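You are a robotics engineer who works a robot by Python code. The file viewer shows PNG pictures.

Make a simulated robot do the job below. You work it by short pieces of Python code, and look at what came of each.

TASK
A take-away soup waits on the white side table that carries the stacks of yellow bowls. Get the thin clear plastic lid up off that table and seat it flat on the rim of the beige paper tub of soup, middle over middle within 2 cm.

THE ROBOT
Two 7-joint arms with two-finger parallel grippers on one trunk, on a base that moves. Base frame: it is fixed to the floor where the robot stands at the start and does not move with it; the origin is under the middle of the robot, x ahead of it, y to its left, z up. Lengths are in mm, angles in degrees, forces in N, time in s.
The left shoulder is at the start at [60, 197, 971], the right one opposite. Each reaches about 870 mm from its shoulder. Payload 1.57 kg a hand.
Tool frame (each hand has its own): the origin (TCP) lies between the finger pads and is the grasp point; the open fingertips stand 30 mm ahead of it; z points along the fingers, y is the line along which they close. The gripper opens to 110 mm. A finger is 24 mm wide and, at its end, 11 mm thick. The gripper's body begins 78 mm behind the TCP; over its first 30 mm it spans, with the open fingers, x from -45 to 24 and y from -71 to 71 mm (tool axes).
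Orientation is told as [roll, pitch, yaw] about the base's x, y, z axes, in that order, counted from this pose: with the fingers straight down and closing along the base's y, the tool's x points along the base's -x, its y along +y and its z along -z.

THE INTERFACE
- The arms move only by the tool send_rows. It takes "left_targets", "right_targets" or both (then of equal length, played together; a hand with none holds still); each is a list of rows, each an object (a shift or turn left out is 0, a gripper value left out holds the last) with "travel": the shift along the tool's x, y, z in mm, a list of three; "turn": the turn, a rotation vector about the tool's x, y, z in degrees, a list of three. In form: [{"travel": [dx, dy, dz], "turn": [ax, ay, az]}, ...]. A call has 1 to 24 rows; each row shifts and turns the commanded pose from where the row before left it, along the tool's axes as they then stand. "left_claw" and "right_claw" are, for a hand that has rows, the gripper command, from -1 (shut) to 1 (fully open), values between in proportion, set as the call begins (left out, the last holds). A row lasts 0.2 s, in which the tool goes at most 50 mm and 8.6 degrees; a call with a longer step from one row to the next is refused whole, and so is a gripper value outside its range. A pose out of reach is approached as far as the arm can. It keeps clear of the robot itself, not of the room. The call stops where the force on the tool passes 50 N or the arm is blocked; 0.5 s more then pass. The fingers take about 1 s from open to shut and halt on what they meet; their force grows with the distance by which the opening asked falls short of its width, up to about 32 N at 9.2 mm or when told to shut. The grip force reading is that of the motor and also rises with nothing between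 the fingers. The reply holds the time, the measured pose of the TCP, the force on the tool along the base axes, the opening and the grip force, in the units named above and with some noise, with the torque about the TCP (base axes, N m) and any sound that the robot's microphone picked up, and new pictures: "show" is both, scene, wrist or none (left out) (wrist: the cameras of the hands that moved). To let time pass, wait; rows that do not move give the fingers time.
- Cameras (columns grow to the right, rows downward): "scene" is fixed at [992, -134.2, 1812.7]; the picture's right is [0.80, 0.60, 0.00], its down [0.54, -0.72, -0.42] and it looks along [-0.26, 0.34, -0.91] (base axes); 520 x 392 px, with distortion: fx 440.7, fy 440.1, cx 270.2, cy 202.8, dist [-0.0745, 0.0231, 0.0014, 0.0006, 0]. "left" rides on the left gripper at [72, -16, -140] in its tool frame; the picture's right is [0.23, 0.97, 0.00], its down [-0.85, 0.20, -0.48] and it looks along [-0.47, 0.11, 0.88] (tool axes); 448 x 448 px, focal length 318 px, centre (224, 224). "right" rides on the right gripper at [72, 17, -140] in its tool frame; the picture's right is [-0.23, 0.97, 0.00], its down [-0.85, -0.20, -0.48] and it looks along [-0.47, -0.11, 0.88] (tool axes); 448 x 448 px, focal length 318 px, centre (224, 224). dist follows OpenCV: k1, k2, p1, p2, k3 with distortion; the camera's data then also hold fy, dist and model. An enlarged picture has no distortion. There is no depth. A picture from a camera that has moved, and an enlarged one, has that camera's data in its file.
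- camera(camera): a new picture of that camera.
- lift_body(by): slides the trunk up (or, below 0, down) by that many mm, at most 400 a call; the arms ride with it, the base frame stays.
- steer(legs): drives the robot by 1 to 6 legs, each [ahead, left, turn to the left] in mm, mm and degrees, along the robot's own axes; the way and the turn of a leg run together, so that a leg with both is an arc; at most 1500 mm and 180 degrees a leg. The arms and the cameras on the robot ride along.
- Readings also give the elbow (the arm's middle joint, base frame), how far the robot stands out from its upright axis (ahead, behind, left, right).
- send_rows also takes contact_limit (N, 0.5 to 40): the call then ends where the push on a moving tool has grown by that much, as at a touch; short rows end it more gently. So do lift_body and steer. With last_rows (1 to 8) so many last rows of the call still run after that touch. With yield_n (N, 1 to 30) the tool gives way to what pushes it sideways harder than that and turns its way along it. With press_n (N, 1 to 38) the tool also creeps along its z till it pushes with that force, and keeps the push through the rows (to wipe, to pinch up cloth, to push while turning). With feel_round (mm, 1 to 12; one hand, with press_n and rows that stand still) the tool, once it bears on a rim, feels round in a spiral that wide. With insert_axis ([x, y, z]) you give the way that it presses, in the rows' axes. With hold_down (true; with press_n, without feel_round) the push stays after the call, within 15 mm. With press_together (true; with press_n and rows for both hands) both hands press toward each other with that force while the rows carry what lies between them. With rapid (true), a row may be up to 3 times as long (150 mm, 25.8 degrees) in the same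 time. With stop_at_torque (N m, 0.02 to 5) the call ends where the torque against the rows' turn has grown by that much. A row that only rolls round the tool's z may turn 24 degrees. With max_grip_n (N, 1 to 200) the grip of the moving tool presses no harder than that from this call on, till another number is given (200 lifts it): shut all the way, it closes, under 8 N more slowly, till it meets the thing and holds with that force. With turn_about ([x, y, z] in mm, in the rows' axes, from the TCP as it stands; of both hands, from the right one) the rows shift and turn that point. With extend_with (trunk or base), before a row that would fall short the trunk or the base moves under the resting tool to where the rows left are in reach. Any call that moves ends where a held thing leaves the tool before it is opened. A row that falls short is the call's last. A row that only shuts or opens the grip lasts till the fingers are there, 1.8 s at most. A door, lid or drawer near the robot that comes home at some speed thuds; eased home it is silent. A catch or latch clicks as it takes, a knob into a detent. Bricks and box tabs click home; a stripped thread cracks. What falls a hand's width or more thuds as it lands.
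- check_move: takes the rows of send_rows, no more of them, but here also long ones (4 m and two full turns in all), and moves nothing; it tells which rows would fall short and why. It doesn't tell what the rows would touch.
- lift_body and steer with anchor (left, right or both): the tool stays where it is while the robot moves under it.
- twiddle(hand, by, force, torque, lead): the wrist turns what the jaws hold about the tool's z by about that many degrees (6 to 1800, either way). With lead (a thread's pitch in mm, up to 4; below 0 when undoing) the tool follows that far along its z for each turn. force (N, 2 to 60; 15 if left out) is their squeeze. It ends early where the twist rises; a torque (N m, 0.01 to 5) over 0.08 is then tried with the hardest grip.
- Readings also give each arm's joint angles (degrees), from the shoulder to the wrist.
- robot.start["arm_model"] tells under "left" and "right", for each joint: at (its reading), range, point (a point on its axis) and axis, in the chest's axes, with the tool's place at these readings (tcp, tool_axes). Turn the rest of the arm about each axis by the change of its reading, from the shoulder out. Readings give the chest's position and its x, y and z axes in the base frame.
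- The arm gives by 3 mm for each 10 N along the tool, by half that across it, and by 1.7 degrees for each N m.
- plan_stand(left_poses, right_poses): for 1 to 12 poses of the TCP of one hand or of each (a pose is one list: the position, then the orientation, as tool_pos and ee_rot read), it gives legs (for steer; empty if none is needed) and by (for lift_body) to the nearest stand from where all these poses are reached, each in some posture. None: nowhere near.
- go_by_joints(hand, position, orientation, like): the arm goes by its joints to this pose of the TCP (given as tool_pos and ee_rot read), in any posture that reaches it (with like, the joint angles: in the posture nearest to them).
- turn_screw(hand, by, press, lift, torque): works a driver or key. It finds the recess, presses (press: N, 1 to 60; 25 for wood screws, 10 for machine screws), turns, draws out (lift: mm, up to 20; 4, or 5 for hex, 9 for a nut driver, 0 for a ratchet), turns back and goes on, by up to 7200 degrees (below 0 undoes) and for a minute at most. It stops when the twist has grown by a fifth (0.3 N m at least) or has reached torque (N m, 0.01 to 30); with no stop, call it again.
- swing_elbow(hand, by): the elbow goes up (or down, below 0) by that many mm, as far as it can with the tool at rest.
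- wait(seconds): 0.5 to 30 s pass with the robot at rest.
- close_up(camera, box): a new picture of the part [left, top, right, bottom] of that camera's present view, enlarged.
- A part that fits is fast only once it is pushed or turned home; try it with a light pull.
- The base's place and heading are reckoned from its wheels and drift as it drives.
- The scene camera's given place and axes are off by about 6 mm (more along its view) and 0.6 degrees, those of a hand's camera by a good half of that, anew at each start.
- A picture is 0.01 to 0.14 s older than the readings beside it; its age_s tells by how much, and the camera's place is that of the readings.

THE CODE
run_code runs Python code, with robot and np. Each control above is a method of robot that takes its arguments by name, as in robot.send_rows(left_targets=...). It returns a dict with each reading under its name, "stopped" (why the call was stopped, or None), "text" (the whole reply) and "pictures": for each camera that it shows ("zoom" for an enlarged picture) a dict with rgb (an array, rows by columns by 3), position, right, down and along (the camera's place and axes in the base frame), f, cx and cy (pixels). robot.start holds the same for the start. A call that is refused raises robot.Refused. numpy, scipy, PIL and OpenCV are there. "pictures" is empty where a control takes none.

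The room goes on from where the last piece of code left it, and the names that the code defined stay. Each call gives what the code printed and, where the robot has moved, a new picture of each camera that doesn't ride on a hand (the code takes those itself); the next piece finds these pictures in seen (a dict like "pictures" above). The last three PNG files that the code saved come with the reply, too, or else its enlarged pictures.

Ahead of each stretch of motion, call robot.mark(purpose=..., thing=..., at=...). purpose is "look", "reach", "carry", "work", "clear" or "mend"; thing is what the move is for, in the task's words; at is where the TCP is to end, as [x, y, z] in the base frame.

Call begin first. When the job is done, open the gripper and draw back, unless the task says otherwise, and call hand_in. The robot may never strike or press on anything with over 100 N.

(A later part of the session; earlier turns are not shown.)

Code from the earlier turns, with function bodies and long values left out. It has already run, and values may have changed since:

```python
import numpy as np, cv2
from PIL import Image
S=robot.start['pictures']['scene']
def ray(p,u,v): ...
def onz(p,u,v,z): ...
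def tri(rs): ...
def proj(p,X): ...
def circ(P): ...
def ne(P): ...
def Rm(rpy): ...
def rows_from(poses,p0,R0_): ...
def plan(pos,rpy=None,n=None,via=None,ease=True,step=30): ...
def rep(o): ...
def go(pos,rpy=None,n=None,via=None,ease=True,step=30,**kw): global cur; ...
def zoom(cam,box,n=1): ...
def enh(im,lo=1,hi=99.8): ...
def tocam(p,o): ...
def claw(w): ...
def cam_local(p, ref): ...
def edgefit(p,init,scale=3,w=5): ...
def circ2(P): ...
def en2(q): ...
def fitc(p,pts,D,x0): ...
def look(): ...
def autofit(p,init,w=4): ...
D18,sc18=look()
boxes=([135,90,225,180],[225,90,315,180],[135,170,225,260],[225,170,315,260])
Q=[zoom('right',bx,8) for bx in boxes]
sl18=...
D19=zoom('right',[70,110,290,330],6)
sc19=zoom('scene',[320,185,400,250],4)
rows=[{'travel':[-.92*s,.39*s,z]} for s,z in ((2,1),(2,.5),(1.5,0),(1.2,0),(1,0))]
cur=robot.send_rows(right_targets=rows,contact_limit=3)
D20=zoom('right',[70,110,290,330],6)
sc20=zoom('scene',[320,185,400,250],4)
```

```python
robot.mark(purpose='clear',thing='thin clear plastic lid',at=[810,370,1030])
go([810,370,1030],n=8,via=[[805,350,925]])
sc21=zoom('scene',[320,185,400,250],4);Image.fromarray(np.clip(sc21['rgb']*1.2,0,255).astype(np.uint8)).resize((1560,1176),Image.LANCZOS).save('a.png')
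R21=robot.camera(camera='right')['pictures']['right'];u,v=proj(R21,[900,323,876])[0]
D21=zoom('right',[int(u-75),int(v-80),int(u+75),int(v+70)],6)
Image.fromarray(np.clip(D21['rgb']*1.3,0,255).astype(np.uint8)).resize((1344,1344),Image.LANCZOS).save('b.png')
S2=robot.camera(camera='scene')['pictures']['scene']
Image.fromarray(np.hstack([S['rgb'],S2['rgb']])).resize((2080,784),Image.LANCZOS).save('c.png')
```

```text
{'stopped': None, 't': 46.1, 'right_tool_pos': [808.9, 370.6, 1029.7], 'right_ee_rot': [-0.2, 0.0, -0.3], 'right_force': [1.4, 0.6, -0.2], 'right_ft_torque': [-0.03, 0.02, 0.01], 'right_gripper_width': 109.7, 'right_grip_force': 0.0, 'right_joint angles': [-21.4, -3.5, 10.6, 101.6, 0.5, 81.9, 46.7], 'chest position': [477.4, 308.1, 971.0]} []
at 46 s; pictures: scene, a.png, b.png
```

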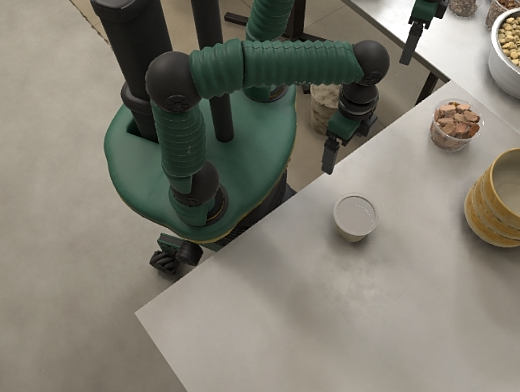

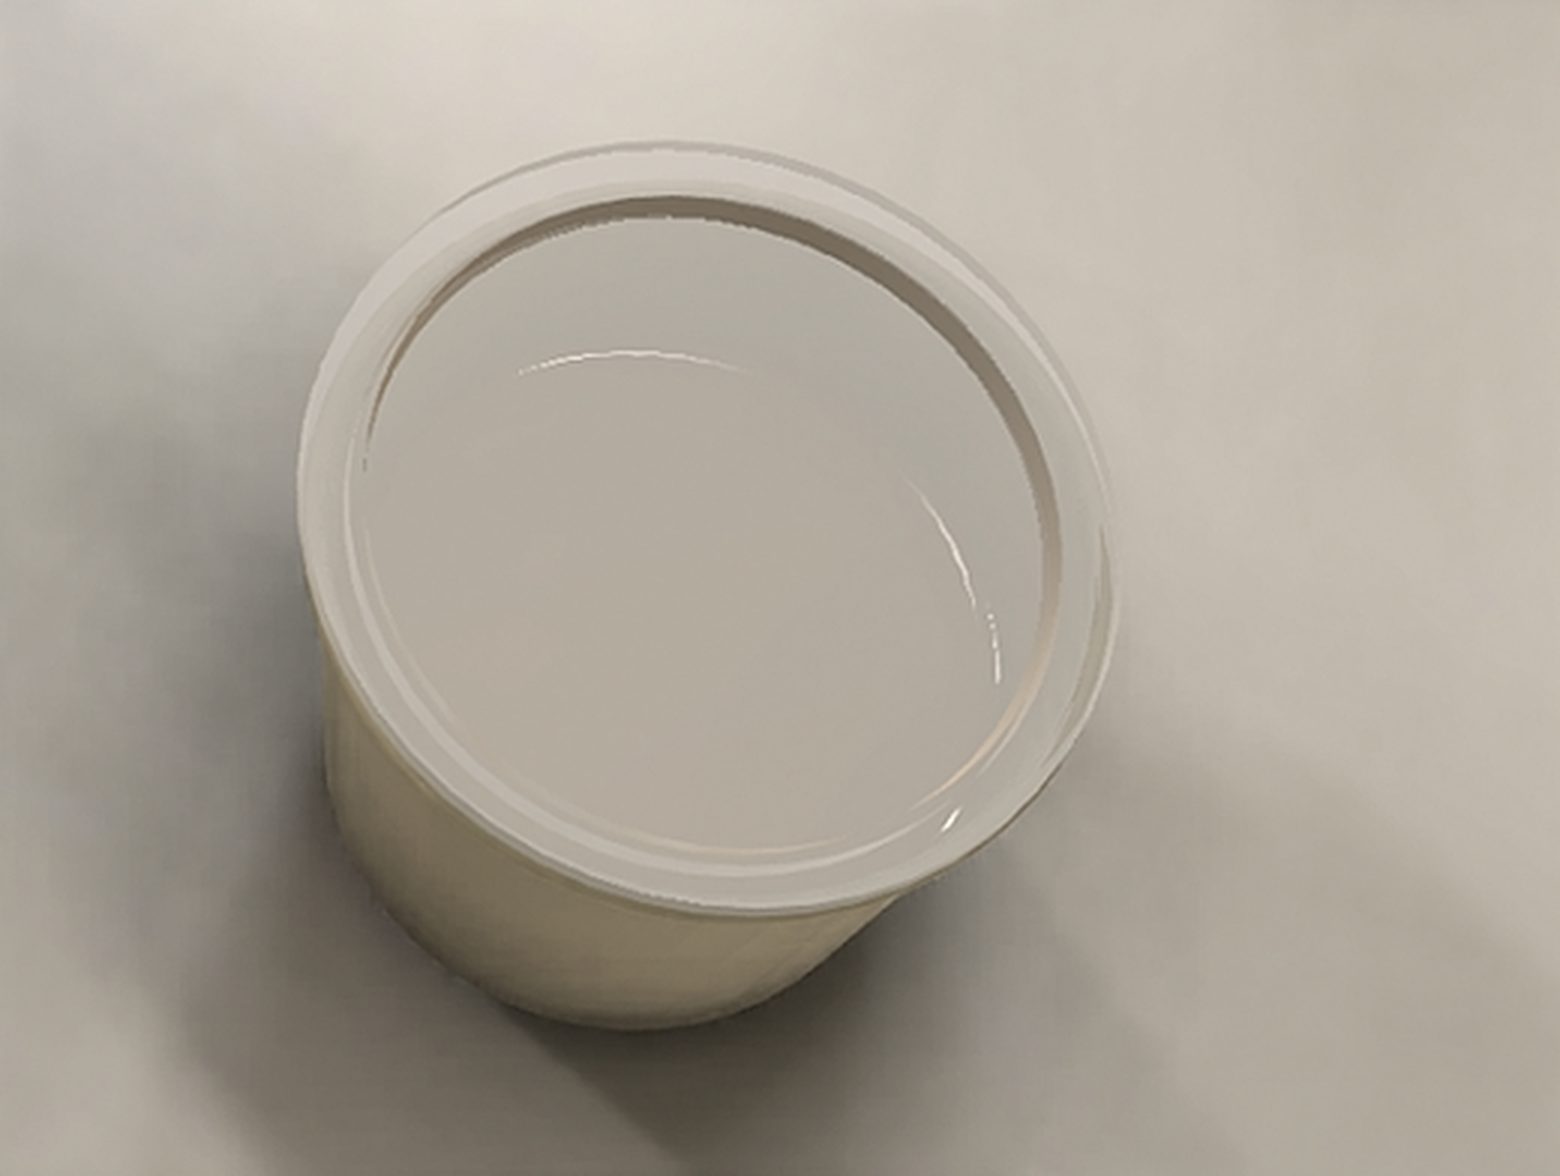

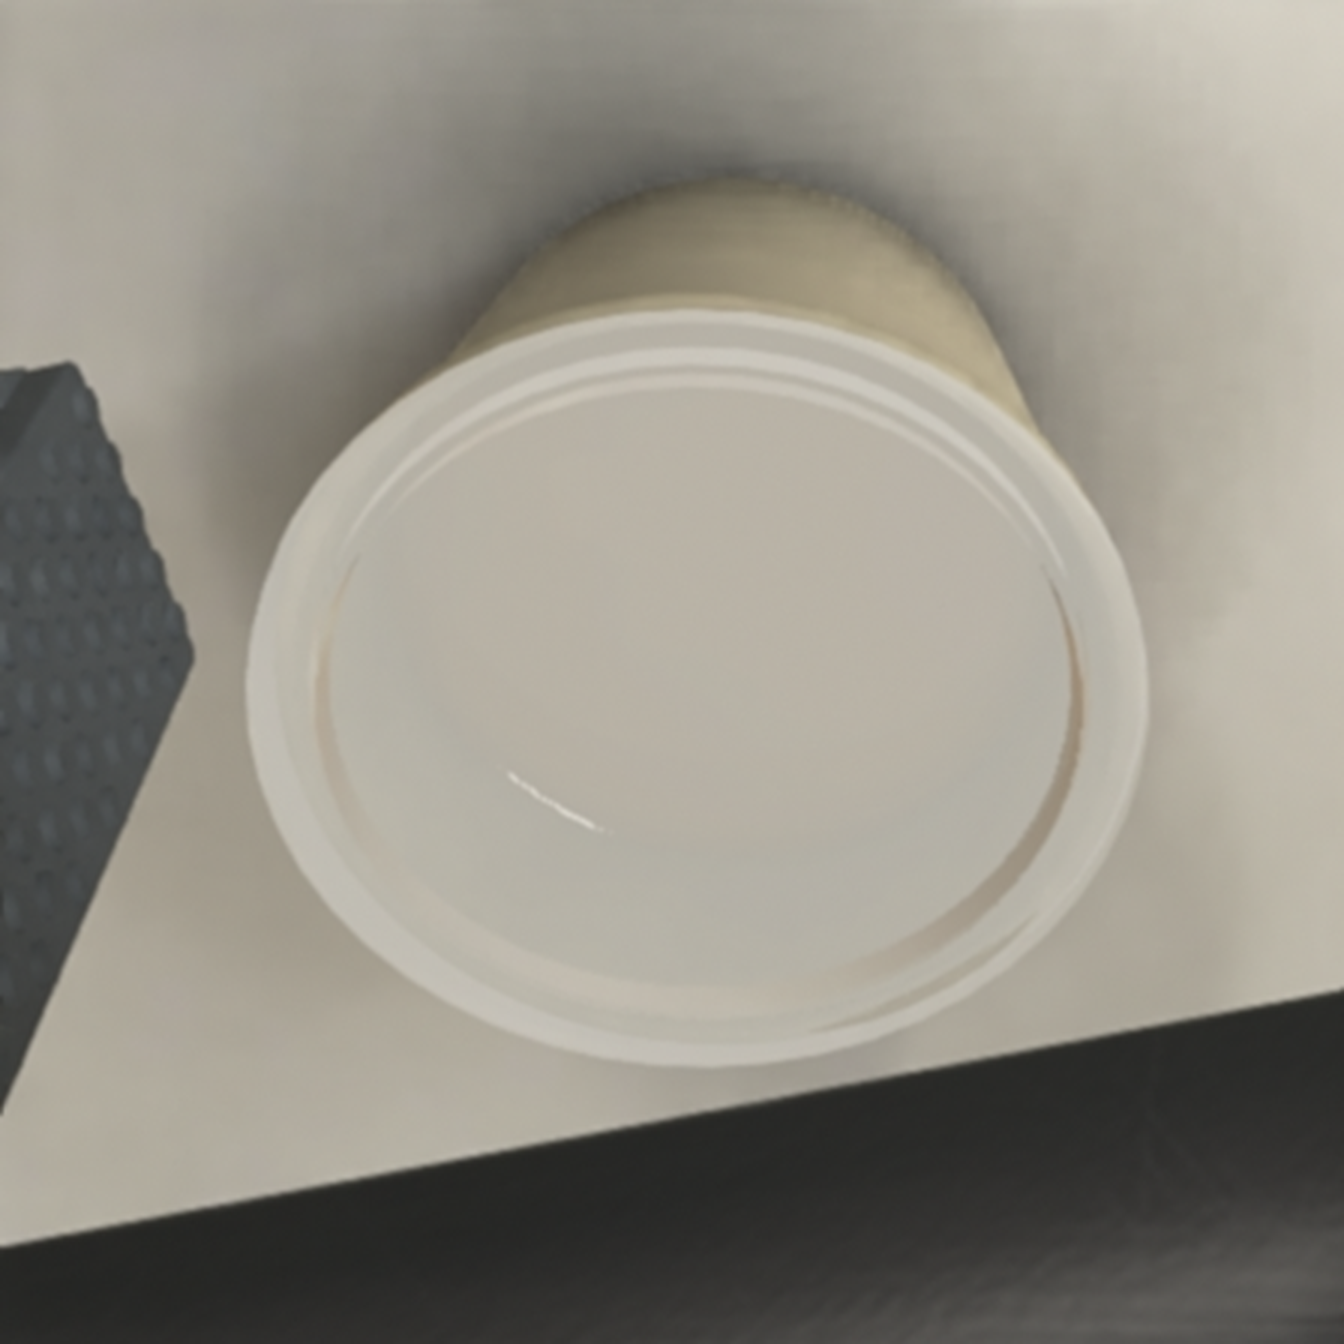

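Request:
hand_in()

```text
Handed in.
```

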